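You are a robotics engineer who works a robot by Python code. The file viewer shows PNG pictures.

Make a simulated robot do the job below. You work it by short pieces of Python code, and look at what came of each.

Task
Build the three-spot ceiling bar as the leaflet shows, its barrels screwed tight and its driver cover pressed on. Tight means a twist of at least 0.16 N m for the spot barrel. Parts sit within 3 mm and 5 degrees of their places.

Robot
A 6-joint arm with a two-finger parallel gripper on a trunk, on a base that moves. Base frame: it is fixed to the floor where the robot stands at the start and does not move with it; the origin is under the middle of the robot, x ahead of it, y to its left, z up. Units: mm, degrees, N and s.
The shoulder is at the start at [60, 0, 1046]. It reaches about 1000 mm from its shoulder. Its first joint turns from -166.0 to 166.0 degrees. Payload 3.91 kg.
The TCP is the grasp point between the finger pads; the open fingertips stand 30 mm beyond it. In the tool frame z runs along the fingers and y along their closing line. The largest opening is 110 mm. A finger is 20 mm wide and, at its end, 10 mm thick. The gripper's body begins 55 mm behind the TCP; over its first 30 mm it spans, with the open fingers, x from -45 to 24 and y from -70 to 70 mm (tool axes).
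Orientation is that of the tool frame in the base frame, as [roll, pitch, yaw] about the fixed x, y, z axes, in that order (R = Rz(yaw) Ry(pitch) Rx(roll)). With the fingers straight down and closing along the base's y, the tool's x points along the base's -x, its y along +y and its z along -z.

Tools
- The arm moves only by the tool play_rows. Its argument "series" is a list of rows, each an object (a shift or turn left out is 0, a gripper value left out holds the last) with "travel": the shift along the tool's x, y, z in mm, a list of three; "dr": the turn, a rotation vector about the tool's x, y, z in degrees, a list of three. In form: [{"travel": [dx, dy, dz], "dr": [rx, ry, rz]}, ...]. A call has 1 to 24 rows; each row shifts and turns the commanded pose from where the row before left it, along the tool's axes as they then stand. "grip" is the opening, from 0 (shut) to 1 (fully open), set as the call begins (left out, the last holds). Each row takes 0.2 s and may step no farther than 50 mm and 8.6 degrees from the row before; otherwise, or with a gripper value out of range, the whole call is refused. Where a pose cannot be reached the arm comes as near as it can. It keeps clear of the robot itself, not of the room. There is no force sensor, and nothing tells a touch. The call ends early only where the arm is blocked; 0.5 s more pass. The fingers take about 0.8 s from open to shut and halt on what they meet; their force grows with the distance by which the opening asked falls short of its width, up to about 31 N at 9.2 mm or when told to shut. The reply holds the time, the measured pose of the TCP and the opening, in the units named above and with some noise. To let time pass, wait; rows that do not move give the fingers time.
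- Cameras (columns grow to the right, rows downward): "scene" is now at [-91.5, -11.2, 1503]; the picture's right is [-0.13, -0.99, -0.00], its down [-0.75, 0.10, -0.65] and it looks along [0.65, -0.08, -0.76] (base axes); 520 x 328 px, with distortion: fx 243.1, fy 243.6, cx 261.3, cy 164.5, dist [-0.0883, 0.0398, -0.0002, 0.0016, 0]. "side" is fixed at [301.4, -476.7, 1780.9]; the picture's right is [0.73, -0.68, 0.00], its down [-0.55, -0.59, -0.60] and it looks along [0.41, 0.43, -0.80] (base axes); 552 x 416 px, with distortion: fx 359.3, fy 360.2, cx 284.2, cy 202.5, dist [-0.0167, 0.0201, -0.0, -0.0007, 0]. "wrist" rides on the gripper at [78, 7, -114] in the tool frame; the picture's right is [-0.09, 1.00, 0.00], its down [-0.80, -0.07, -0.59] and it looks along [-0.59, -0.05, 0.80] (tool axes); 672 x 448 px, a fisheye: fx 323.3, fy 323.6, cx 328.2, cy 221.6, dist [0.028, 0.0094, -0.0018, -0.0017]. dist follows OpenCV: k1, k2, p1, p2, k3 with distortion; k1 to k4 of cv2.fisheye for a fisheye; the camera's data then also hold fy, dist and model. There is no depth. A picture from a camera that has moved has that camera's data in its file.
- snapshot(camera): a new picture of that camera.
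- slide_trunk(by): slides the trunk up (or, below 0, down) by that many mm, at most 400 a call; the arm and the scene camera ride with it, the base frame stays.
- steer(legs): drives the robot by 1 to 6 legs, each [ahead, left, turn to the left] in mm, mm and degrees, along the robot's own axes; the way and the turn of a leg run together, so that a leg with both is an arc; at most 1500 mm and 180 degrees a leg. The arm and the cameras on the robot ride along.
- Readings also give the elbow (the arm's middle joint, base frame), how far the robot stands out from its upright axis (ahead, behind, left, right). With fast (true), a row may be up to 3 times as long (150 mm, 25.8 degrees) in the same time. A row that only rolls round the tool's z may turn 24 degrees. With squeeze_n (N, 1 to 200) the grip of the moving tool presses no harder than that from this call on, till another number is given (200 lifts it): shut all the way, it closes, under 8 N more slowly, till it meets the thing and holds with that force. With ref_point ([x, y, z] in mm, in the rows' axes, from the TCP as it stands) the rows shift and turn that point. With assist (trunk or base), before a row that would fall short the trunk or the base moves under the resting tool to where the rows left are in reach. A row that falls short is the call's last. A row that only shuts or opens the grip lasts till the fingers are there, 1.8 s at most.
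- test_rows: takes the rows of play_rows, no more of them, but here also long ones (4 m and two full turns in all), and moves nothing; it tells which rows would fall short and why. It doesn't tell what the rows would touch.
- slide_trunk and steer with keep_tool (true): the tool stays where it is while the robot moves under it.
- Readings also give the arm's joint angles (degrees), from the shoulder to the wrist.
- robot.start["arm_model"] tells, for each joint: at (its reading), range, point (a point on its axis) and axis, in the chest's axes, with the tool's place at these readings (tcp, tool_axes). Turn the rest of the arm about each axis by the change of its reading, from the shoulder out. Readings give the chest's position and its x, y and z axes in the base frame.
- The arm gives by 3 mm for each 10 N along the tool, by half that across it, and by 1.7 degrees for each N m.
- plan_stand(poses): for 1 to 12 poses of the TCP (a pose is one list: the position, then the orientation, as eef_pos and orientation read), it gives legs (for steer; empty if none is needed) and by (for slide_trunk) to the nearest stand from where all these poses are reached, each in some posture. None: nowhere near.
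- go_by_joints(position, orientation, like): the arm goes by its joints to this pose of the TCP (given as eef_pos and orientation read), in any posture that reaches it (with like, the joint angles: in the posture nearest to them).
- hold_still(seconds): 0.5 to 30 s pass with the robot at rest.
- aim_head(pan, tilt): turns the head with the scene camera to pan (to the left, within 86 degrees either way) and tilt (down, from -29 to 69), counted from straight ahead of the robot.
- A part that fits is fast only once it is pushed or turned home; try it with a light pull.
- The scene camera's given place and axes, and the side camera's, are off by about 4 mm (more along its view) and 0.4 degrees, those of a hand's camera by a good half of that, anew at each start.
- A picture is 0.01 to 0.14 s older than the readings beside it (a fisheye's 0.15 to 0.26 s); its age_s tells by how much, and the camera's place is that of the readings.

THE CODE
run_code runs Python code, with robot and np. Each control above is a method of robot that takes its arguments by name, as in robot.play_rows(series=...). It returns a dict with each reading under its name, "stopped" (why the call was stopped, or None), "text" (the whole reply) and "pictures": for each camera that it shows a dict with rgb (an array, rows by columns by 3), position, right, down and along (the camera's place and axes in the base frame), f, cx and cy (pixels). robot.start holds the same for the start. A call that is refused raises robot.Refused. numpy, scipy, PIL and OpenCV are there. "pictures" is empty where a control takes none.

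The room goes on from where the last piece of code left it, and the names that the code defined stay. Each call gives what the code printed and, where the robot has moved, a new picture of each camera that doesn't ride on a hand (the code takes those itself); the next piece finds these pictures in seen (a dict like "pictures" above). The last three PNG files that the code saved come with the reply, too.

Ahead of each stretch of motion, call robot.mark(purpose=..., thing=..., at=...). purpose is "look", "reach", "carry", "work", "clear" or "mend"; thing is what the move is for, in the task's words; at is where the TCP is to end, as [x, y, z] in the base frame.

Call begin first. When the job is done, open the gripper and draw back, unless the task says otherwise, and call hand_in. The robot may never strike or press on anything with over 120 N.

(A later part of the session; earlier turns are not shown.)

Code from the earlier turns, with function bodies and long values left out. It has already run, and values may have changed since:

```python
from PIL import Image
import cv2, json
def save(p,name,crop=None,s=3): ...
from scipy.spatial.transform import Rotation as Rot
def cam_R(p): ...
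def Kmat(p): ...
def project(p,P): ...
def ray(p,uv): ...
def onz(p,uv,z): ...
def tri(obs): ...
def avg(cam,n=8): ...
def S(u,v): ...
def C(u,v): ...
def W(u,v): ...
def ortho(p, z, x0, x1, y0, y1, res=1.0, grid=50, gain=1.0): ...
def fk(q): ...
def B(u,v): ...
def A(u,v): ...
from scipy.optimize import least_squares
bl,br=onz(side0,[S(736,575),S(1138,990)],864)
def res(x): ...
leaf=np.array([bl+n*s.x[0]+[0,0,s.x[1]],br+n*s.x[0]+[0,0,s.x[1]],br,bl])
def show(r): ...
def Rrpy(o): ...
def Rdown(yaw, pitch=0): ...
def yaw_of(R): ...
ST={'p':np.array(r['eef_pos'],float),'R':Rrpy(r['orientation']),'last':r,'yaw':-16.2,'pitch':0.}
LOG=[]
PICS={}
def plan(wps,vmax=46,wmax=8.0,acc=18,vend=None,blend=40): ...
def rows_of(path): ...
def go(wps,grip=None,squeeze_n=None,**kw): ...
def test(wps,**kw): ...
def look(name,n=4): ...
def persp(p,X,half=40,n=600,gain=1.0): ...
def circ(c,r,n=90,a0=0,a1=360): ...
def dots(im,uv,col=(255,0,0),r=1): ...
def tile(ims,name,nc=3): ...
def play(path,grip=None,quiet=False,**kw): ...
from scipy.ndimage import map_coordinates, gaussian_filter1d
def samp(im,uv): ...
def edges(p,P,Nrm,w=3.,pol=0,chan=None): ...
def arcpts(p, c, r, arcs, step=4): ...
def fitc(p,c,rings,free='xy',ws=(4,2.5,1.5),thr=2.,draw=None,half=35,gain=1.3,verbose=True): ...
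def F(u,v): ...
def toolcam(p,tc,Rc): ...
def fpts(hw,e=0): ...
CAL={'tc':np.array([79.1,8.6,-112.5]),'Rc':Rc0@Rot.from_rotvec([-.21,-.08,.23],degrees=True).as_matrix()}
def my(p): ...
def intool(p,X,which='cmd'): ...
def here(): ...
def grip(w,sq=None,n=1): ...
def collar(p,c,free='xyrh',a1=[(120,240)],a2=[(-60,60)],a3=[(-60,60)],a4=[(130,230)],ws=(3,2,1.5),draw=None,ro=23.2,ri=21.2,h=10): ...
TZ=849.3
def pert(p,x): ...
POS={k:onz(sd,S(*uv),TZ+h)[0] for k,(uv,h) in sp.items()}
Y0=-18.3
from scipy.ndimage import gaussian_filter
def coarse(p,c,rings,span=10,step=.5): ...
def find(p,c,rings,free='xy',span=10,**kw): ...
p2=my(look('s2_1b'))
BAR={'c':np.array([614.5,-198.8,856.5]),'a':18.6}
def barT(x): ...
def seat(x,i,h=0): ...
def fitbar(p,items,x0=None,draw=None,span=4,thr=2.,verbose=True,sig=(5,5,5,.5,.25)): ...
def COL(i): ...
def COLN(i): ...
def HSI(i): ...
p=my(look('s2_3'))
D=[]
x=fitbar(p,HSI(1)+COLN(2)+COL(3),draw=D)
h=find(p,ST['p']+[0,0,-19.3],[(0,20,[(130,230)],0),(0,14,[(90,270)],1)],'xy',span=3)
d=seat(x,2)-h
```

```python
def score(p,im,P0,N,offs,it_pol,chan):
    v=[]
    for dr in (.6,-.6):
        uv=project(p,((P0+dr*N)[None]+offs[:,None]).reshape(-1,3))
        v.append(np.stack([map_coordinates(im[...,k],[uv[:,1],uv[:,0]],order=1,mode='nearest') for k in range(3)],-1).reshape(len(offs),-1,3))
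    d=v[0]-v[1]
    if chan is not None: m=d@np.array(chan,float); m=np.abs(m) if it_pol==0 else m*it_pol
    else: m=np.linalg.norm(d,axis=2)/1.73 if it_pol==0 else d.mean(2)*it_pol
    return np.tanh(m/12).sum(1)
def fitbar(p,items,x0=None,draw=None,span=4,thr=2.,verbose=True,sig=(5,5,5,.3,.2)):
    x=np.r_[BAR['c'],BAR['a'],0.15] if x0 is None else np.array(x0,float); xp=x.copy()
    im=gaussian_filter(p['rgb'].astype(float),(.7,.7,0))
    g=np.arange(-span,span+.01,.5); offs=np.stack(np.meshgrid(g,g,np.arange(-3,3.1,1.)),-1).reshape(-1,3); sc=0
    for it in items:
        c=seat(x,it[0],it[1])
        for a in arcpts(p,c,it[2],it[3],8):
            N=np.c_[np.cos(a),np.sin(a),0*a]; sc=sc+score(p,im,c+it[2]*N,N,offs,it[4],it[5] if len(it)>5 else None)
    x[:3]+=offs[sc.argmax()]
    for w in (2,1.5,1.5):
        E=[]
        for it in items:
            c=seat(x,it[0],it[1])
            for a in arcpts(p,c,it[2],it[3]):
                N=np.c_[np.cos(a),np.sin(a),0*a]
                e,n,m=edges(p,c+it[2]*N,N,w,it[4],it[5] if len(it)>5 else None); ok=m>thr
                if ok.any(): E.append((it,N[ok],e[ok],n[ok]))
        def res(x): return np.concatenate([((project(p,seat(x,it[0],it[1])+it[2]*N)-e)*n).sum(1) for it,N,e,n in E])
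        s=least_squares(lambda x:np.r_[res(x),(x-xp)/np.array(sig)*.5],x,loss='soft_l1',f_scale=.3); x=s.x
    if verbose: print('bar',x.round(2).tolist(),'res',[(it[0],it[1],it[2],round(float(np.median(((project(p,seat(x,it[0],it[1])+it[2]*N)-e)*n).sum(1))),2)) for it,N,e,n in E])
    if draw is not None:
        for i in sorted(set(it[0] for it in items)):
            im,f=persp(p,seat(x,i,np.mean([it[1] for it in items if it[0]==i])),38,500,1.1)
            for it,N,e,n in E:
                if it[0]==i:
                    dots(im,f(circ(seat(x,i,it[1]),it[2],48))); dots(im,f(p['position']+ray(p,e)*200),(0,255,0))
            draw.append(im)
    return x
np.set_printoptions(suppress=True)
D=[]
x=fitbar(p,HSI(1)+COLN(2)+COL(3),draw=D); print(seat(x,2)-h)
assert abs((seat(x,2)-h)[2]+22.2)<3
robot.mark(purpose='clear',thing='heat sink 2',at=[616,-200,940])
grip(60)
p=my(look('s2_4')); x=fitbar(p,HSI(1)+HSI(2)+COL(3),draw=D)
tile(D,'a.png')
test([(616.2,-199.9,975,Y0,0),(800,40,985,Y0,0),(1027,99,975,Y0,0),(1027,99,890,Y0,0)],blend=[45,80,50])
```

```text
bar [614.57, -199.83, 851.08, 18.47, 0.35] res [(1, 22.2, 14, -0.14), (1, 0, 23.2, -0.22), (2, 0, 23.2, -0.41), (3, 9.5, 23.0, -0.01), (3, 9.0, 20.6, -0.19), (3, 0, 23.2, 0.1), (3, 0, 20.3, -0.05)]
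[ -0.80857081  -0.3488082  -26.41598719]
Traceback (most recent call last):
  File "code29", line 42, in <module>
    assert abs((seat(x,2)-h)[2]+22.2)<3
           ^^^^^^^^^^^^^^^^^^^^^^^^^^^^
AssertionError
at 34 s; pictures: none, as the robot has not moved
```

```python
p=my(look('s2_3b')); 
x=fitbar(p,HSI(1)+COLN(2)+COL(3)); print(seat(x,2)-h, p['age_s'])
o=robot.hold_still(seconds=0.5); print(o['clock'],o['eef_pos'],o['joint angles'],o['chest position'])
p=my(look('s2_3c')); D=[]
x=fitbar(p,HSI(1)+COLN(2)+COL(3),draw=D); print(seat(x,2)-h, p['age_s'])
for k in ('s1_1','s1_2','s1_3','s1_4'):
    fitbar(my(k),COL(2)+COL(3)+(COLN(1) if k!='s1_1' else []))
tile(D,'a.png')
```

```text
bar [614.52, -199.87, 851.13, 18.47, 0.37] res [(1, 22.2, 14, -0.11), (1, 0, 23.2, -0.21), (2, 0, 23.2, -0.33), (3, 9.5, 23.0, 0.04), (3, 9.0, 20.6, -0.11), (3, 0, 23.2, 0.11), (3, 0, 20.3, -0.04)]
[ -0.85541846  -0.38662493 -26.37007124] 0.212
34.1 [615.3, -197.1, 899.4] [35.0, 41.6, 0.0, 95.1, 0.0, 43.4, -33.0] [320.5, 218.3, 1046.2]
bar [614.52, -199.72, 854.12, 18.52, 0.29] res [(1, 22.2, 14, -0.2), (1, 0, 23.2, -0.4), (2, 0, 23.2, -0.5), (3, 9.5, 23.0, -0.11), (3, 9.0, 20.6, -0.4), (3, 0, 23.2, 0.3), (3, 0, 20.3, -0.06)]
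[ -0.86078357  -0.24036516 -23.38413709] 0.222
bar [613.53, -198.82, 857.15, 18.59, -0.38] res [(2, 9.5, 23.0, -0.0), (2, 9.0, 20.6, -0.11), (2, 0, 23.2, 0.19), (2, 0, 20.3, 0.1), (3, 9.5, 23.0, -0.1), (3, 9.0, 20.6, 0.1), (3, 0, 23.2, -0.1), (3, 0, 20.3, 0.1)]
bar [614.31, -200.36, 855.09, 18.61, -0.51] res [(2, 9.5, 23.0, -0.0), (2, 9.0, 20.6, -0.3), (2, 0, 23.2, 0.1), (2, 0, 20.3, -0.0), (3, 9.5, 23.0, -0.2), (3, 9.0, 20.6, -0.0), (3, 0, 23.2, -0.1), (3, 0, 20.3, 0.09), (1, 0, 23.2, 0.02)]
bar [613.7, -198.82, 854.67, 18.63, -0.55] res [(2, 9.5, 23.0, -0.1), (2, 9.0, 20.6, -0.31), (2, 0, 23.2, 0.2), (2, 0, 20.3, 0.0), (3, 9.5, 23.0, -0.1), (3, 9.0, 20.6, 0.1), (3, 0, 23.2, -0.1), (3, 0, 20.3, 0.0), (1, 0, 23.2, 0.08)]
bar [614.24, -198.09, 856.33, 18.58, -0.51] res [(2, 9.5, 23.0, -0.1), (2, 9.0, 20.6, -0.2), (2, 0, 23.2, 0.3), (2, 0, 20.3, -0.0), (3, 9.5, 23.0, -0.1), (3, 9.0, 20.6, 0.0), (3, 0, 23.2, -0.1), (3, 0, 20.3, -0.0), (1, 0, 23.2, -0.0)]
at 34 s; pictures: scene, side, a.png
```

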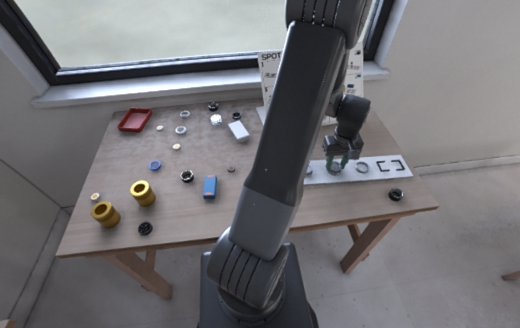

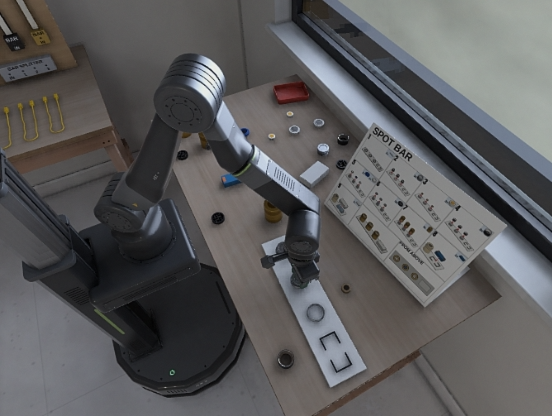

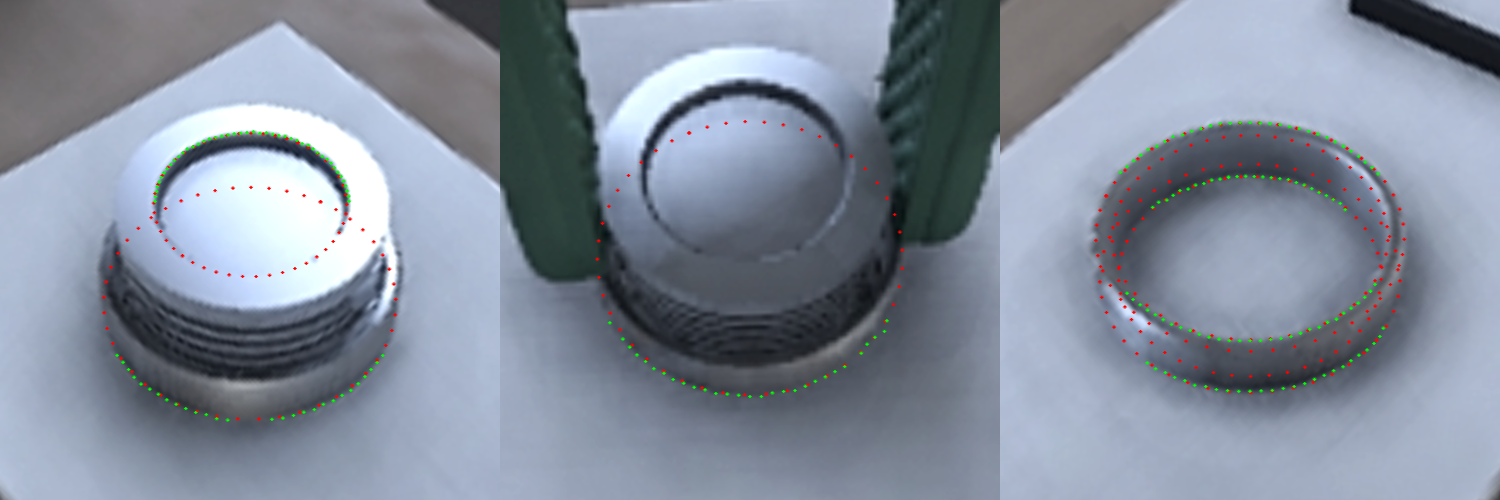

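```python
def go(wps,grip=None,squeeze_n=None,settle=2,**kw):
    k={} if squeeze_n is None else {'squeeze_n':squeeze_n}
    pa=plan(wps,**kw); pa+= [pa[-1]]*settle
    return play(pa,grip,**k)
robot.mark(purpose='clear',thing='heat sink 2',at=[616,-200,940])
grip(60)
robot.mark(purpose='reach',thing='heat sink 3',at=[1027,99,890])
go([(616.2,-199.9,975,Y0,0),(1027,99,975,Y0,0),(1027,99,915,Y0,0)],blend=[45,45])
p=my(look('hsC_1')); save(p['rgb'][::-1,::-1],'w.png',s=2); D=[]
HS=[(0,20,[(70,290)],1,(1,0,-1)),(0,14,[(90,270)],1)]
c=find(p,(1027,99,871.4),HS,'xyz',draw=D)
tile(D,'a.png',1)
```

```text
t 34.9 n 1 cmd [ 616.2 -199.9  896.8  -18.3    0. ] err [-0.3  3.7  1.9] [0.13 0.06 0.1 ] w 60.3 q [35.0, 41.6, 0.0, 95.1, 0.0, 43.3, -33.0] chest [320.8, 218.0, 1046.1] stop None
t 39.2 n 18 cmd [1027.    99.   915.   -18.3    0. ] err [1.  1.2 0.6] [0.13 0.06 0.1 ] w 60.3 q [-12.9, 58.7, 0.0, 54.8, 0.1, 66.5, 14.9] chest [322.7, 219.4, 1046.4] stop None
fit [1024.83   96.28  871.72] r [20. 14.] dz [0. 0.] med 0.11 n 102
at 39 s; pictures: scene, side, w.png, a.png
```

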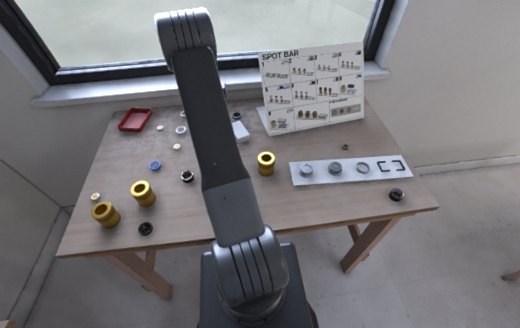

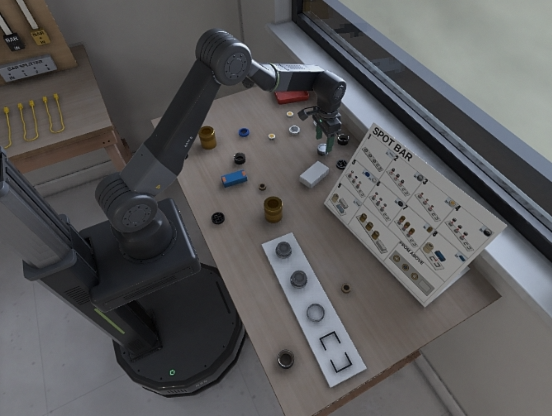

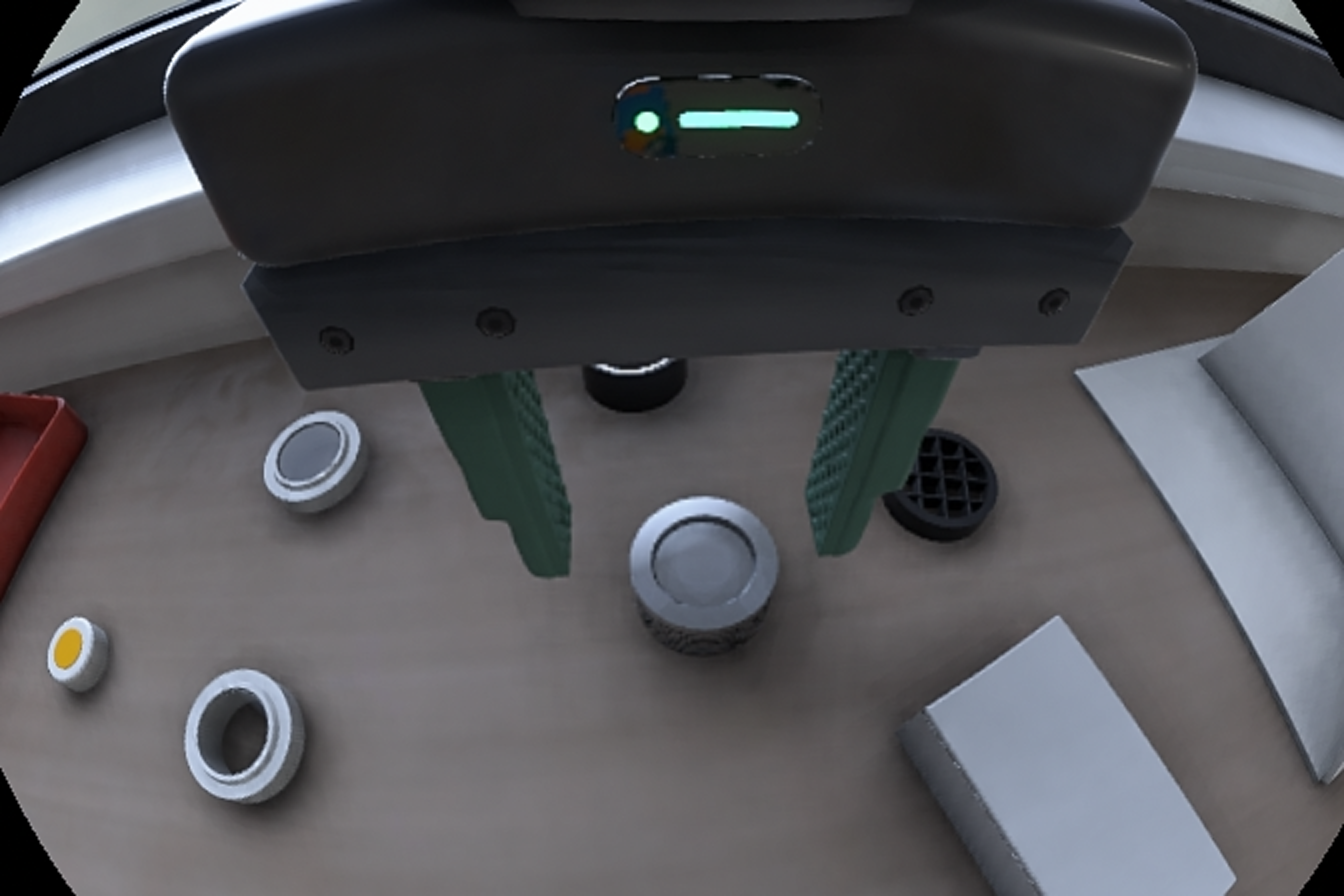

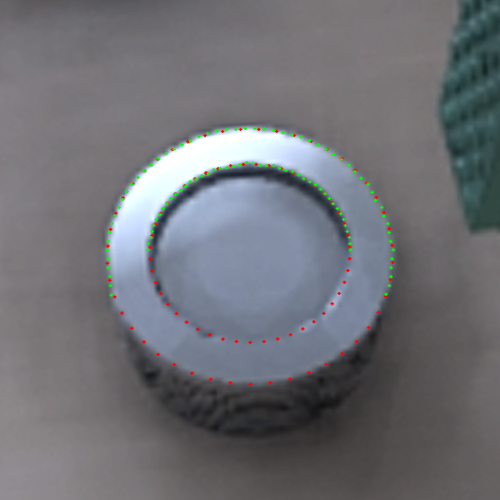

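```python
hsC=c
for k,uv,hh in (('lensA',F(240,735),10),('lensB',F(312,455),10),('ledC',F(69,648),10),('louvC',F(942,474),10)):
    POS[k]=onz(p,uv,TZ+hh)[0]; print(k,POS[k].round(1))
print('cover',onz(p,[F(924,710),F(1059,616),F(1235,880)],TZ+28).round(1))
print('leaflet foot',onz(p,[F(1074,372),F(1322,785)],TZ+2).round(1))
D=[persp(p,POS[k]-[0,0,4],30,500,1.3)[0] for k in ('lensA','lensB','louvC')]
# clearance check
lf=np.array([bl,br,leaf[1],leaf[0]])+[4,4,-8]
LP=np.array([lf[0]*(1-u)*(1-v)+lf[1]*u*(1-v)+lf[2]*u*v+lf[3]*(1-u)*v for u in np.linspace(0,1,30) for v in np.linspace(0,1.03,30)])
def boxd(P,lo,hi): return np.linalg.norm(np.maximum(0,np.maximum(np.array(lo)-P,P-np.array(hi))),axis=1).min()
def clear(path,P=None,w=60,below=12):
    P=LP if P is None else P; best=(1e9,)
    path=[here()]+list(path); path=[a+(b-a)*t for a,b in zip(path,path[1:]) for t in (.33,.66,1)]
    for q in path:
        T=(P-q[:3])@Rdown(q[3],q[4])
        for nm,lo,hi in (('fing',(-22,-w/2-20,-55),(22,w/2+20,30+below)),('body',(-45,-72,-85),(26,72,-55)),('body2',(-50,-80,-140),(45,80,-85)),('wrist',(-55,-55,-260),(55,55,-140)),('cam',(45,-18,-150),(105,35,-95))):
            d=boxd(T,lo,hi)
            if d<best[0]: best=(round(d,1),nm,q[:3].round(0))
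    return best
go([(hsC[0],hsC[1],902,Y0,0),(hsC[0],hsC[1],891,Y0,0)],vend=7,blend=12,settle=0)
grip(0,20)
wp=[(hsC[0],hsC[1],965,Y0,0),(800,30,985,Y0,0),(583,-294,965,Y0,0),(583,-294,912,Y0,0)]
cl=clear(plan(wp,blend=[45,90,35])); print(cl); assert cl[0]>30
robot.mark(purpose='carry',thing='heat sink 3',at=[583,-294,897])
go(wp,blend=[45,90,35],vend=10)
p=my(look('s3_1')); save(p['rgb'][::-1,::-1],'w.png',s=2)
HSH=[(0,20,[(130,230)],0),(0,14,[(90,270)],1)]
h=find(p,ST['p']+[0,0,-19.3],HSH,'xy',span=3); print(intool(p,h))
x=fitbar(p,HSI(1)+HSI(2)+COLN(3),draw=D); print(seat(x,3)-h)
a=find(p,seat(x,3),[(0,23.35,[(-60,60)],1)],'xy',span=2)
tile(D,'a.png')
```

```text
lensA [1025.1  241.3  859.3]
lensB [1118.9  206.5  859.3]
ledC [1074.1  317.6  859.3]
louvC [1026.4    8.5  859.3]
cover [[962.9  65.8 877.3]
 [965.4  16.7 877.3]
 [874.4  11.7 877.3]]
leaflet foot [[1047.4  -88.5  851.3]
 [ 857.3  -64.7  851.3]]
t 40.3 n 3 cmd [1024.8   96.3  891.   -18.3    0. ] err [0.5 1.9 2.3] [0.13 0.06 0.1 ] w 60.3 q [-12.7, 60.2, 0.0, 56.0, 0.1, 63.8, 14.7] chest [322.7, 219.4, 1046.4] stop None
t 41.6 n 1 cmd [1024.8   96.3  891.   -18.3    0. ] err [-0.   1.9  2.7] [-0.06  0.13  0.1 ] w 39.5 q [-12.8, 60.1, 0.0, 56.2, -0.1, 63.6, 14.8] chest [322.5, 219.4, 1046.5] stop None
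(np.float64(58.4), 'body2', array([935.,  70., 973.]))
t 46.5 n 21 cmd [ 583.  -294.   912.   -18.3    0. ] err [0.  3.  0.3] [0.03 0.09 0.1 ] w 39.5 q [44.2, 46.1, 0.0, 81.9, -0.1, 51.9, -42.2] chest [320.8, 216.6, 1044.5] stop None
fit [ 583.26 -293.91  892.7 ] r [20. 14.] dz [0. 0.] med 0.19 n 71
[-0.22092716  0.16645557 19.3       ]
bar [613.92, -198.47, 856.76, 19.07, -1.05] res [(1, 22.2, 14, -0.03), (1, 0, 23.2, -0.43), (2, 22.2, 14, -0.35), (2, 0, 23.2, -0.45), (3, 0, 23.2, -0.17)]
[ -2.01222166   0.94628287 -34.10559465]
fit [ 581.47 -292.15  858.59] r [23.35] dz [0.] med 0.18 n 31
at 47 s; pictures: scene, side, w.png, a.png
```

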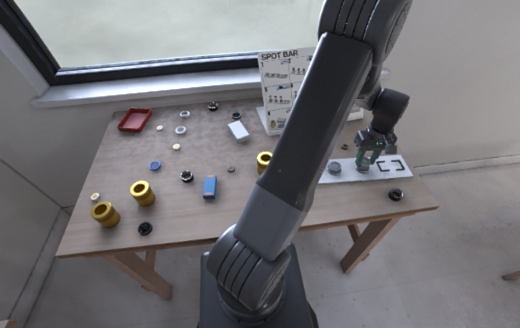

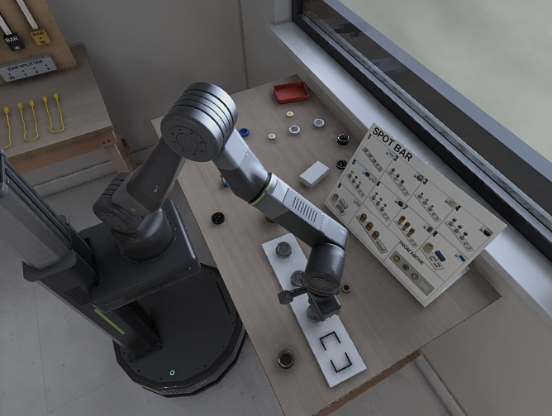

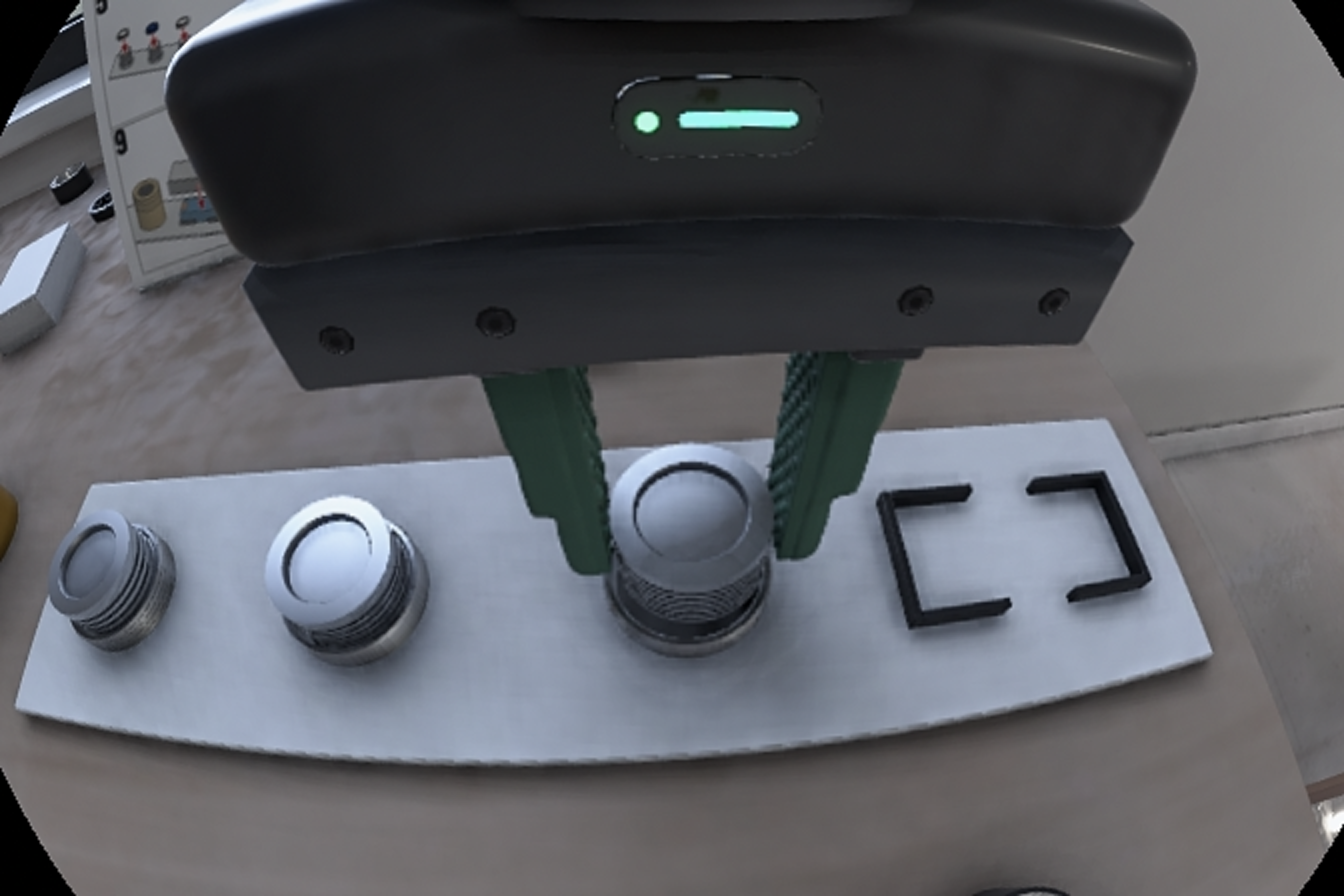

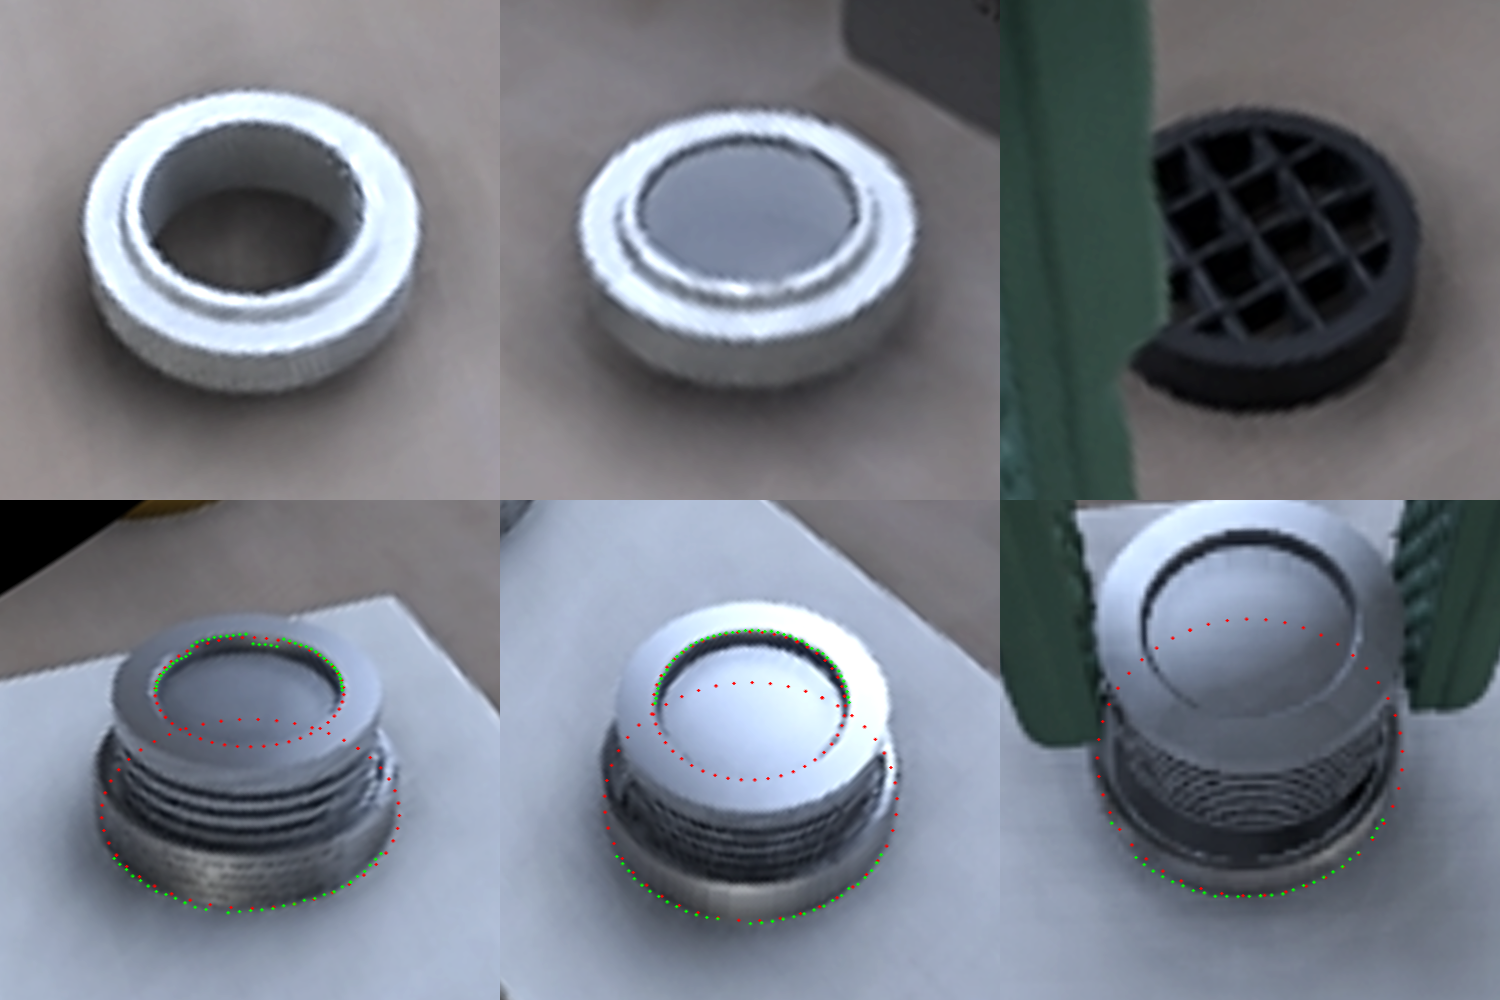

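```python
def visible(p,P,held=(24,45),w=40):
    """not hidden by the gripper or what it holds"""
    uv=project(p,P); ok=(uv[:,0]>25)&(uv[:,0]<647)&(uv[:,1]>6)&(uv[:,1]<440)
    T=intool(p,P); c=CAL['tc']
    def at(z): s=(z-c[2])/(T[:,2]-c[2]); return c+(T-c)*s[:,None],(s<1)
    for z in np.arange(-55,held[1]+1,4.):
        Q,fr=at(z)
        if z<=34: ok&=~(fr&(np.abs(Q[:,0])<15)&(np.abs(Q[:,1])<w/2+(26 if z<14 else 15))&(np.abs(Q[:,1])>w/2-3))
        if z>=0 and held[0]: ok&=~(fr&(np.hypot(Q[:,0],Q[:,1])<held[0]))
    Q,fr=at(-55); ok&=~((Q[:,0]<30)&(np.abs(Q[:,1])<85))
    return ok
LIN={'far':((50,-268),(50,148),(1,0)),'near':((-50,-268),(-50,148),(-1,0)),'e1':((-48,150),(48,150),(0,1)),'e3':((-48,-270),(48,-270),(0,-1))}
LOFF={'far':0.,'near':0.,'e1':0.,'e3':0.}
def fitbar2(p,items,x0=None,draw=None,span=4,thr=2.,verbose=True,held=(24,45),lines=('far','near','e1','e3'),hide=()):
    x=fitbar(p,items,x0,None,span,thr,False,sig=(5,5,5,.1,.05)); xp=np.r_[x[:3],BAR['a'],0,0]; x=np.r_[x,0.]
    def T(x,Q): 
        R=Rot.from_euler('z',-x[3],degrees=True).as_matrix()@Rot.from_euler('xy',x[4:6],degrees=True).as_matrix(); return x[:3]+Q@R.T
    for w in (3,2,1.5):
        E=[]
        for it in items:
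            c=np.array([0,(2-it[0])*100.,it[1]])
            for a in arcpts(p,T(x,c),it[2],it[3]):
                a=a+np.radians(x[3]); N=np.c_[np.cos(a),np.sin(a),0*a]; Q=c+it[2]*N
                e,n,m=edges(p,T(x,Q),T(x,N)-x[:3],min(w,2),it[4],it[5] if len(it)>5 else None); ok=m>thr
                if ok.any(): E.append((it[:3],Q[ok],e[ok],n[ok]))
        for k in lines:
            a,b,nn=LIN[k]; Q=np.linspace(np.r_[a,0],np.r_[b,0],int(np.hypot(a[0]-b[0],a[1]-b[1])/4)); N=np.tile(np.r_[nn,0.],(len(Q),1)); Q=Q+LOFF[k]*N
            e,n,m=edges(p,T(x,Q),T(x,N)-x[:3],w,-1,(-.5,0,1)); ok=(m>thr)&visible(p,T(x,Q),held,p['width'])
            for i,hh,rr in hide:
                for z in np.arange(0,hh+1,4.):
                    P=T(x,Q); s=(x[2]+z-p['position'][2])/(P[:,2]-p['position'][2]); Pz=p['position']+(P-p['position'])*s[:,None]
                    ok&=np.linalg.norm((Pz-seat(x,i))[:,:2],axis=1)>rr
            if ok.sum()>3: E.append((k,Q[ok],e[ok],n[ok]))
        def res(x): return [((project(p,T(x,Q))-e)*n).sum(1) for it,Q,e,n in E]
        s=least_squares(lambda x:np.r_[np.concatenate(res(x)),(x-xp)/np.array((9,9,9,1,.3,.3))*.5],x,loss='soft_l1',f_scale=.3); x=s.x
    if verbose: print('bar',x.round(2).tolist(),'res',[(e[0],round(float(np.median(r_)),2),len(r_)) for e,r_ in zip(E,res(x))])
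    if draw is not None:
        im=cv2.resize(p['rgb'],None,fx=2,fy=2,interpolation=cv2.INTER_CUBIC)
        for it,Q,e,n in E: dots(im,project(p,T(x,Q))*2+.5); dots(im,e*2+.5,(0,255,0))
        Image.fromarray(im[::-1,::-1][300:850]).save(draw)
    fitbar2.T=T
    return x
def seat2(x,i,h=0): return fitbar2.T(x,np.array([0,(2-i)*100.,h]))
fitbar2(my('s1_1'),COL(2)+COL(3))
fitbar2(my('s1_4'),COL(2)+COL(3)+COLN(1))
fitbar2(my('s2_3c'),COLN(1)+COLN(2)+COL(3))
x=fitbar2(p,COLN(1)+COLN(2)+COLN(3),draw='a.png'); print(seat2(x,3)-h)
```

```text
bar [613.54, -199.28, 856.64, 18.66, -0.47, 0.74] res [((2, 9.5, 23.0), -0.09, 31), ((2, 9.0, 20.6), -0.2, 30), ((2, 0, 23.2), 0.18, 25), ((2, 0, 20.3), 0.01, 26), ((3, 9.5, 23.0), -0.11, 31), ((3, 9.0, 20.6), 0.1, 31), ((3, 0, 23.2), -0.09, 29), ((3, 0, 20.3), 0.09, 26), ('far', 0.1, 55), ('near', 0.11, 61), ('e1', -0.09, 8)]
bar [614.19, -198.76, 855.59, 18.65, -0.68, 0.54] res [((2, 9.5, 23.0), -0.1, 31), ((2, 9.0, 20.6), -0.2, 31), ((2, 0, 23.2), 0.3, 26), ((2, 0, 20.3), -0.1, 26), ((3, 9.5, 23.0), -0.11, 31), ((3, 9.0, 20.6), 0.2, 29), ((3, 0, 23.2), 0.01, 29), ((3, 0, 20.3), 0.09, 26), ((1, 0, 23.2), -0.1, 23), ('far', 0.19, 47), ('near', -0.28, 61), ('e1', 0.21, 11)]
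bar [614.73, -199.38, 853.16, 18.8, -0.56, 0.74] res [((1, 0, 23.2), 0.38, 27), ((2, 0, 23.2), -0.15, 29), ((3, 9.5, 23.0), -0.08, 31), ((3, 9.0, 20.6), -0.11, 31), ((3, 0, 23.2), 0.52, 26), ((3, 0, 20.3), -0.05, 26), ('far', 0.1, 60), ('near', -0.03, 80), ('e1', 0.31, 24)]
bar [614.56, -197.5, 853.86, 18.67, -0.22, 0.62] res [((1, 0, 23.2), 0.22, 31), ((2, 0, 23.2), 0.2, 29), ((3, 0, 23.2), 0.14, 30), ('far', 0.1, 60), ('near', -0.14, 95), ('e1', 0.38, 7), ('e3', 0.11, 24)]
[ -0.71703437   1.67402254 -38.44764346]
at 47 s; pictures: a.png
```

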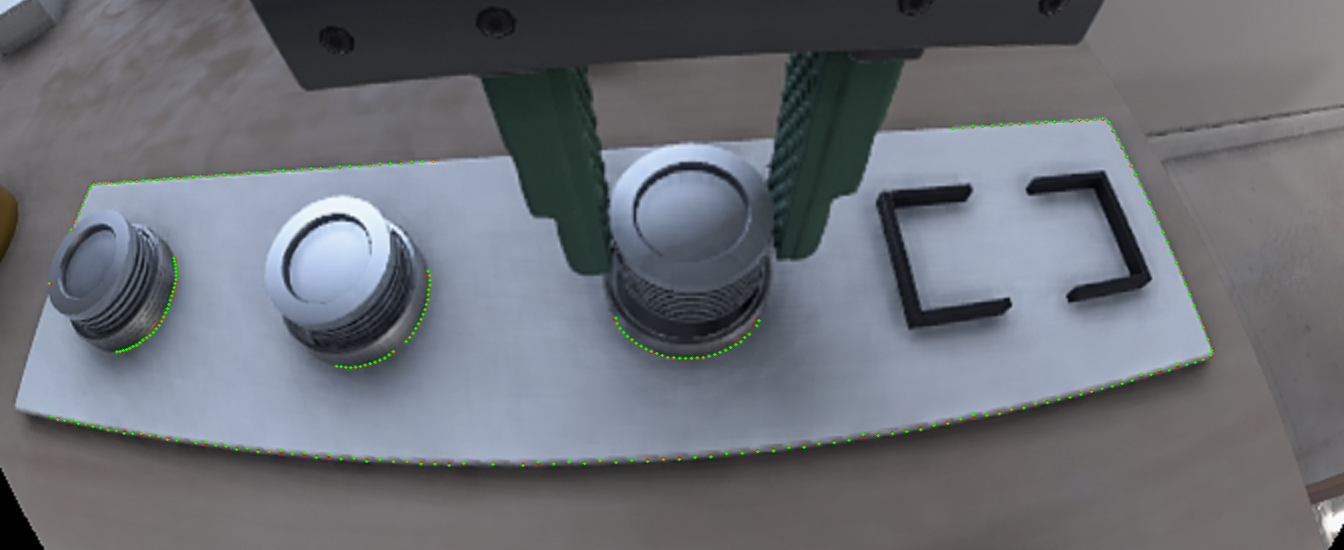

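```python
def offs(x,i,h):
    hh=h[2]-seat2(x,i)[2]; d=seat2(x,i,hh)-h; print('offset',d[:2].round(2),'height over bar',round(hh,2)); return d[:2],hh
d,hh=offs(x,3,h); P=ST['p'].copy(); xy=P[:2]+d
go([(*xy,P[2]-5,Y0,0),(*xy,P[2]-(hh-22.2),Y0,0)],vend=4,acc=4,blend=1)
p=my(look('s3_2'))
h=find(p,ST['p']+[0,0,-19.3],HSH,'xy',span=3); print(intool(p,h))
x=fitbar2(p,COLN(1)+COLN(2)+COLN(3),draw='a.png'); d,hh=offs(x,3,h)
```

```text
offset [-0.27  1.68] height over bar 38.45
t 47.8 n 6 cmd [ 582.7 -292.3  895.8  -18.3    0. ] err [-0.7  2.4  5.2] [-0.16  0.16  0.1 ] w 39.5 q [44.2, 47.3, 0.0, 82.5, -0.3, 50.0, -42.0] chest [320.3, 216.8, 1044.7] stop None
fit [ 582.94 -292.2   876.45] r [20. 14.] dz [0. 0.] med 0.19 n 72
[-0.16977309  0.1801244  19.3       ]
bar [614.25, -197.73, 862.75, 18.18, -0.38, 0.38] res [((1, 0, 23.2), -0.03, 27), ((2, 0, 23.2), 0.32, 22), ((3, 0, 23.2), 0.06, 31), ('near', -0.68, 20)]
offset [ 0.22 -0.49] height over bar 13.03
at 48 s; pictures: scene, side, a.png
```

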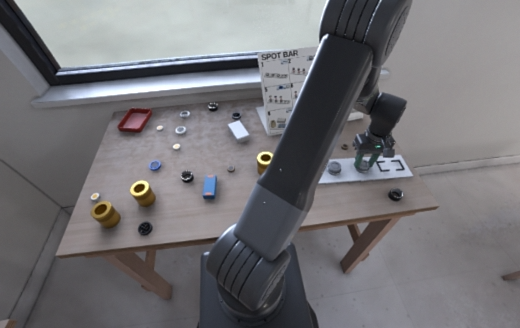

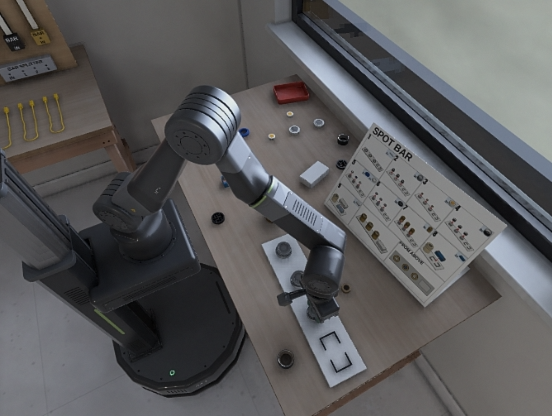

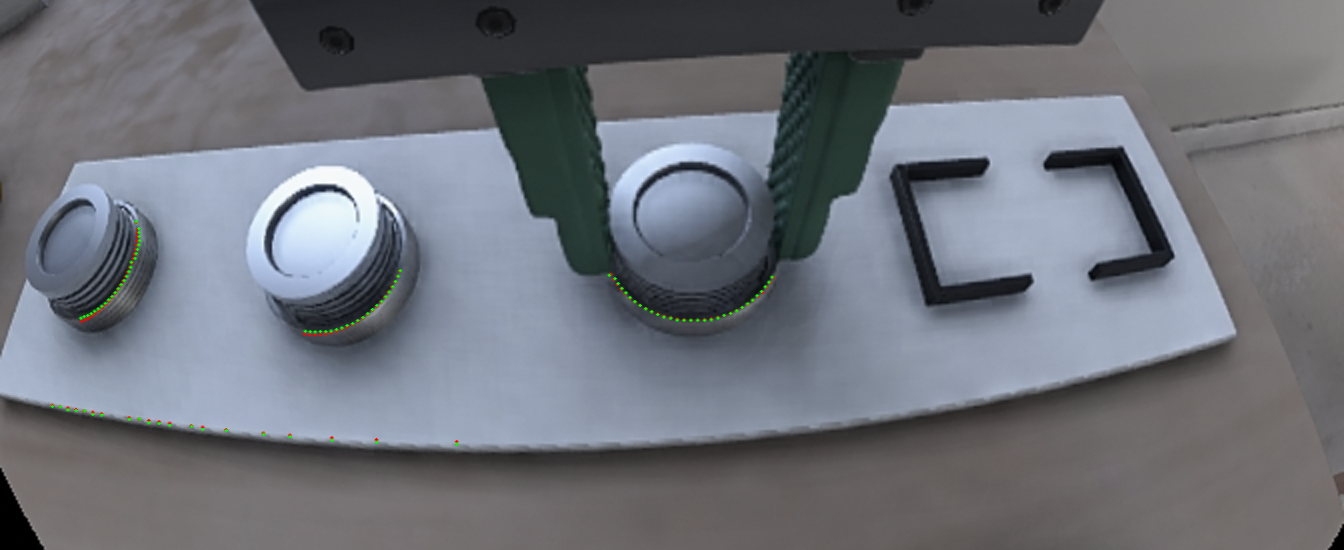

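```python
def barX(x,Q):
    R=Rot.from_euler('z',-x[3],degrees=True).as_matrix()@Rot.from_euler('xy',x[4:6],degrees=True).as_matrix(); return x[:3]+Q@R.T
def seat2(x,i,h=0): return barX(x,np.array([0,(2-i)*100.,h]))
BARX=np.array([614.4,-198.7,855,18.68,-.4,.65])
def fitbar2(p,items,x0=None,draw=None,span=4,thr=2.,verbose=True,held=(24,45),lines=('far','near','e1','e3'),hide=()):
    x=BARX.copy() if x0 is None else np.array(x0,float); xp=x.copy()
    def linepts(x,k,step=4):
        a,b,nn=LIN[k]; Q=np.linspace(np.r_[a,0],np.r_[b,0],int(np.hypot(a[0]-b[0],a[1]-b[1])/step)); N=np.tile(np.r_[nn,0.],(len(Q),1)); Q=Q+LOFF[k]*N
        P=barX(x,Q); ok=visible(p,P,held,p['width'])
        for i,hh,rr in hide:
            for z in np.arange(0,hh+1,4.):
                s=(x[2]+z-p['position'][2])/(P[:,2]-p['position'][2]); Pz=p['position']+(P-p['position'])*s[:,None]
                ok&=np.linalg.norm((Pz-seat2(x,i))[:,:2],axis=1)>rr
        return Q,N,ok
    im=gaussian_filter(p['rgb'].astype(float),(.7,.7,0))
    g=np.arange(-span,span+.01,.8); offs_=np.stack(np.meshgrid(g,g,np.arange(-6,6.1,.8)),-1).reshape(-1,3); sc=0
    for k in lines:
        Q,N,ok=linepts(x,k,10)
        if ok.any(): sc=sc+score(p,im,barX(x,Q[ok]),barX(x,N[ok])-x[:3],offs_,-1,(-.5,0,1))
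    for it in items:
        c=seat2(x,it[0],it[1])
        for a in arcpts(p,c,it[2],it[3],12):
            N=np.c_[np.cos(a),np.sin(a),0*a]; sc=sc+score(p,im,c+it[2]*N,N,offs_,it[4],it[5] if len(it)>5 else None)
    x[:3]+=offs_[sc.argmax()]
    for w in (3,2,1.5):
        E=[]
        for it in items:
            c=np.array([0,(2-it[0])*100.,it[1]])
            for a in arcpts(p,barX(x,c),it[2],it[3]):
                a=a+np.radians(x[3]); N=np.c_[np.cos(a),np.sin(a),0*a]; Q=c+it[2]*N
                e,n,m=edges(p,barX(x,Q),barX(x,N)-x[:3],min(w,2),it[4],it[5] if len(it)>5 else None); ok=m>thr
                if ok.any(): E.append((it[:3],Q[ok],e[ok],n[ok]))
        for k in lines:
            Q,N,ok=linepts(x,k)
            e,n,m=edges(p,barX(x,Q),barX(x,N)-x[:3],w,-1,(-.5,0,1)); ok&=m>thr
            if ok.sum()>3: E.append((k,Q[ok],e[ok],n[ok]))
        def res(x): return [((project(p,barX(x,Q))-e)*n).sum(1) for it,Q,e,n in E]
        s=least_squares(lambda x:np.r_[np.concatenate(res(x)),(x-xp)/np.array((9,9,9,1,.25,.15))*.5],x,loss='soft_l1',f_scale=.3); x=s.x
    if verbose: print('bar',x.round(2).tolist(),'res',[(e[0],round(float(np.median(r_)),2),len(r_)) for e,r_ in zip(E,res(x))])
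    if draw is not None:
        im=cv2.resize(p['rgb'],None,fx=2,fy=2,interpolation=cv2.INTER_CUBIC)
        for it,Q,e,n in E: dots(im,project(p,barX(x,Q))*2+.5); dots(im,e*2+.5,(0,255,0))
        Image.fromarray(im[::-1,::-1][300:850]).save(draw)
    fitbar2.E=E
    return x
x=fitbar2(p,COLN(1)+COLN(2)+COLN(3),draw='a.png'); d,hh=offs(x,3,h)
D=[]
for i in (1,2):
    c=fitc(p,seat2(x,i,22.2),[(0,20,[(0,356)],0),(0,14,[(90,270)],1)],'xy',ws=(3,2,1.5),draw=D); print(i,c-seat2(x,i,22.2))
D.append(persp(p,seat2(x,3,12),35,500,1.4)[0])
tile(D,'b.png')
```

```text
bar [615.2, -197.63, 850.71, 18.73, -0.06, 0.62] res [((1, 0, 23.2), 0.22, 31), ((2, 0, 23.2), 0.16, 29), ((3, 0, 23.2), 0.48, 25), ('far', 0.02, 60), ('near', -0.2, 85), ('e1', 0.1, 5), ('e3', 0.19, 24)]
offset [ 0.43 -0.2 ] height over bar 25.63
fit [ 649.44 -101.15  872.81] r [20. 14.] dz [0. 0.] med 0.19 n 125
1 [1.90438166 1.82597217 0.        ]
fit [ 617.64 -196.95  872.91] r [20. 14.] dz [0. 0.] med 0.3 n 134
2 [2.20508751 0.7355674  0.        ]
at 48 s; pictures: a.png, b.png
```

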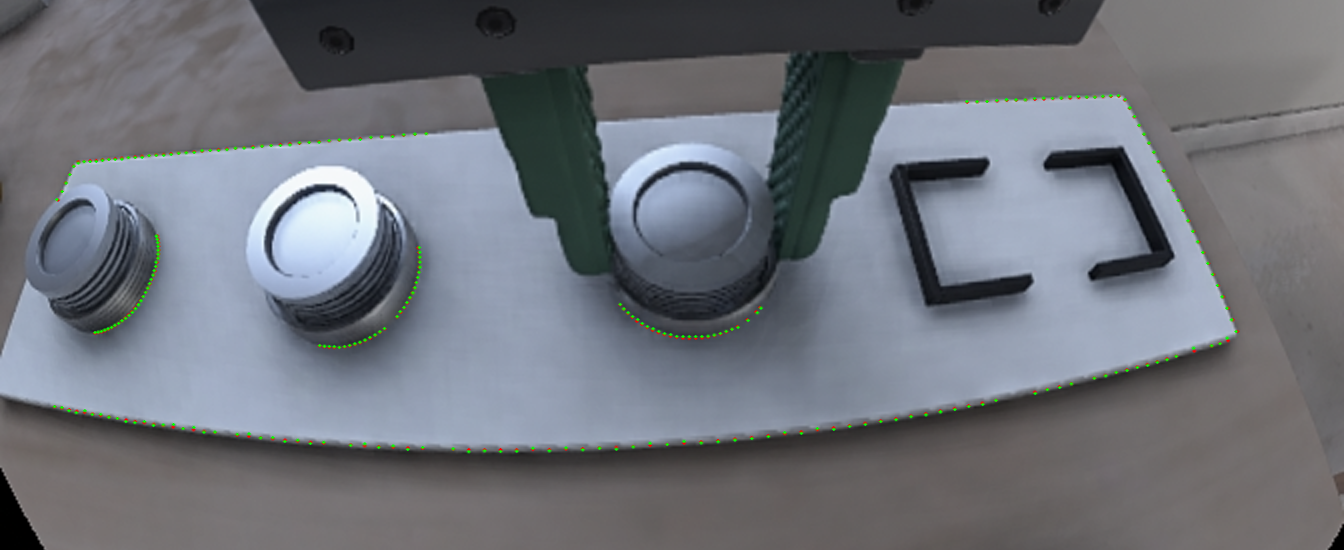

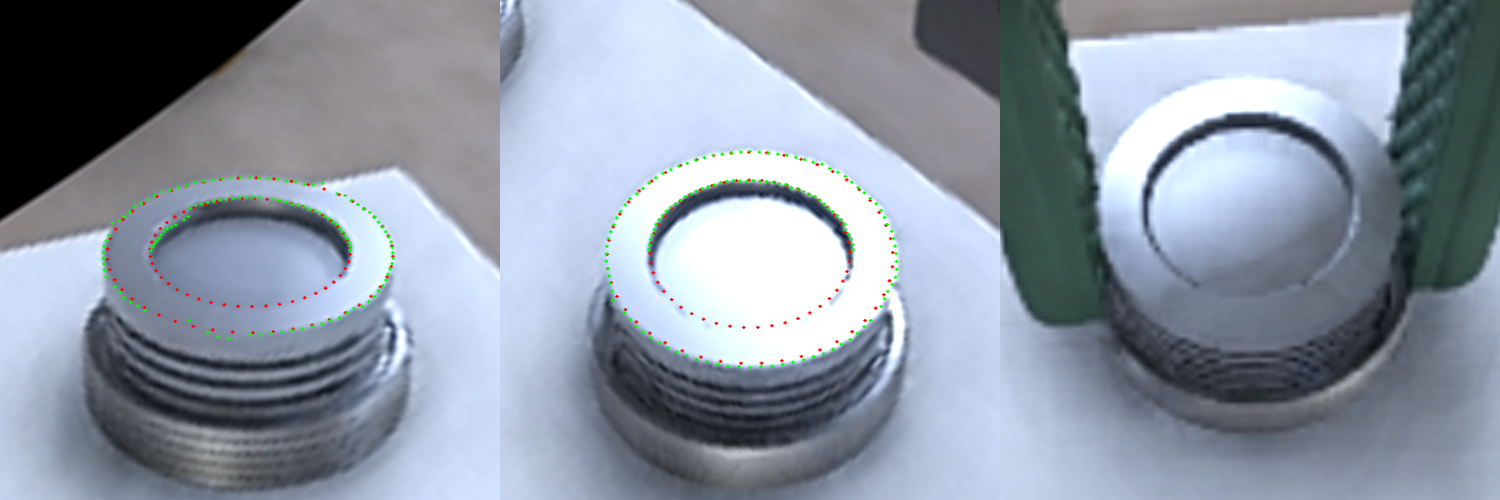

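```python
TZ=847.8
robot.mark(purpose='clear',thing='heat sink 3',at=[583,-292,940])
P=ST['p'].copy()
play([np.r_[P[:2],P[2]+dz,Y0,0] for dz in (1.5,3,3,3)],grip=58)
p=my(look('s3_3'))
x=fitbar2(p,COLN(1)+COLN(2)+COLN(3),held=(0,30),hide=[(3,25,24)])
for i in (2,3):
    c=fitc(p,seat2(x,i,24.3),[(0,20,[(100,260)],0),(0,14,[(90,270)],1)],'xy',ws=(3,2,1.5)); print(i,c-seat2(x,i,24.3))
robot.mark(purpose='reach',thing='LED board 1',at=[824,565,883])
wp=[(P[0],P[1],975,Y0,0),(822,563,990,Y0,0),(822,563,900,Y0,0)]
print(clear(plan(wp,blend=[45,50])))
go(wp,grip=None,blend=[45,50])
p=my(look('ledA_1')); save(p['rgb'][::-1,::-1],'w.png',s=2); D=[]
l=find(p,(822,563,859.5),[(0,7.75,[(0,356)],1,(-1,0,1))],'xy',draw=D,half=22)
l=fitc(p,l,[(0,12.9,[(90,270)],-1),(0,7.75,[(0,356)],1,(-1,0,1)),(-10,12.9,[(-50,50)],0)],'xyrh',ws=(2,1.5),draw=D,half=22)
D.append(persp(p,l,22,500,1.)[0])
tile(D,'a.png')
```

```text
t 48.7 n 4 cmd [ 582.7 -292.3  898.8  -18.3    0. ] err [0.9 2.9 0. ] [0.06 0.19 0.1 ] w 58.1 q [44.1, 47.4, 0.0, 82.4, -0.1, 50.2, -42.1] chest [320.8, 216.6, 1044.5] stop None
bar [613.81, -198.56, 854.56, 18.75, -0.21, 0.57] res [((1, 0, 23.2), 0.21, 31), ((2, 0, 23.2), 0.06, 24), ((3, 0, 23.2), 0.21, 31), ('far', 0.03, 69), ('near', -0.23, 89), ('e1', 0.25, 5), ('e3', 0.17, 24)]
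fit [ 614.41 -199.06  878.86] r [20. 14.] dz [0. 0.] med 0.12 n 87
2 [ 0.34154768 -0.51275526  0.        ]
fit [ 582.41 -293.54  879.23] r [20. 14.] dz [0. 0.] med 0.2 n 87
3 [ 0.48628045 -0.29810022  0.        ]
(np.float64(198.6), 'fing', array([646., -65., 979.]))
t 52.4 n 13 cmd [716.1 184.5 983.4 -18.3   0. ] err [ 0.7  2.2 -0.8] [0.03 0.09 0.1 ] w 58.1 q [-24.5, 19.7, 0.0, 112.5, 0.0, 47.8, 26.5] chest [321.8, 219.7, 1045.7] stop None
t 55.7 n 13 cmd [822.  563.  900.  -18.3   0. ] err [-1.5  0.3  1.3] [-0.03  0.22  0.1 ] w 58.1 q [-61.9, 50.8, 0.0, 74.6, 0.0, 54.5, 63.9] chest [322.2, 221.2, 1045.9] stop None
fit [822.88 567.84 859.5 ] r [7.75] dz [0.] med 0.1 n 90
fit [822.71 567.89 859.5 ] r [12.38  7.75 13.24] dz [ 0.    0.34 -8.7 ] med 0.09 n 161
at 56 s; pictures: scene, side, w.png, a.png
```

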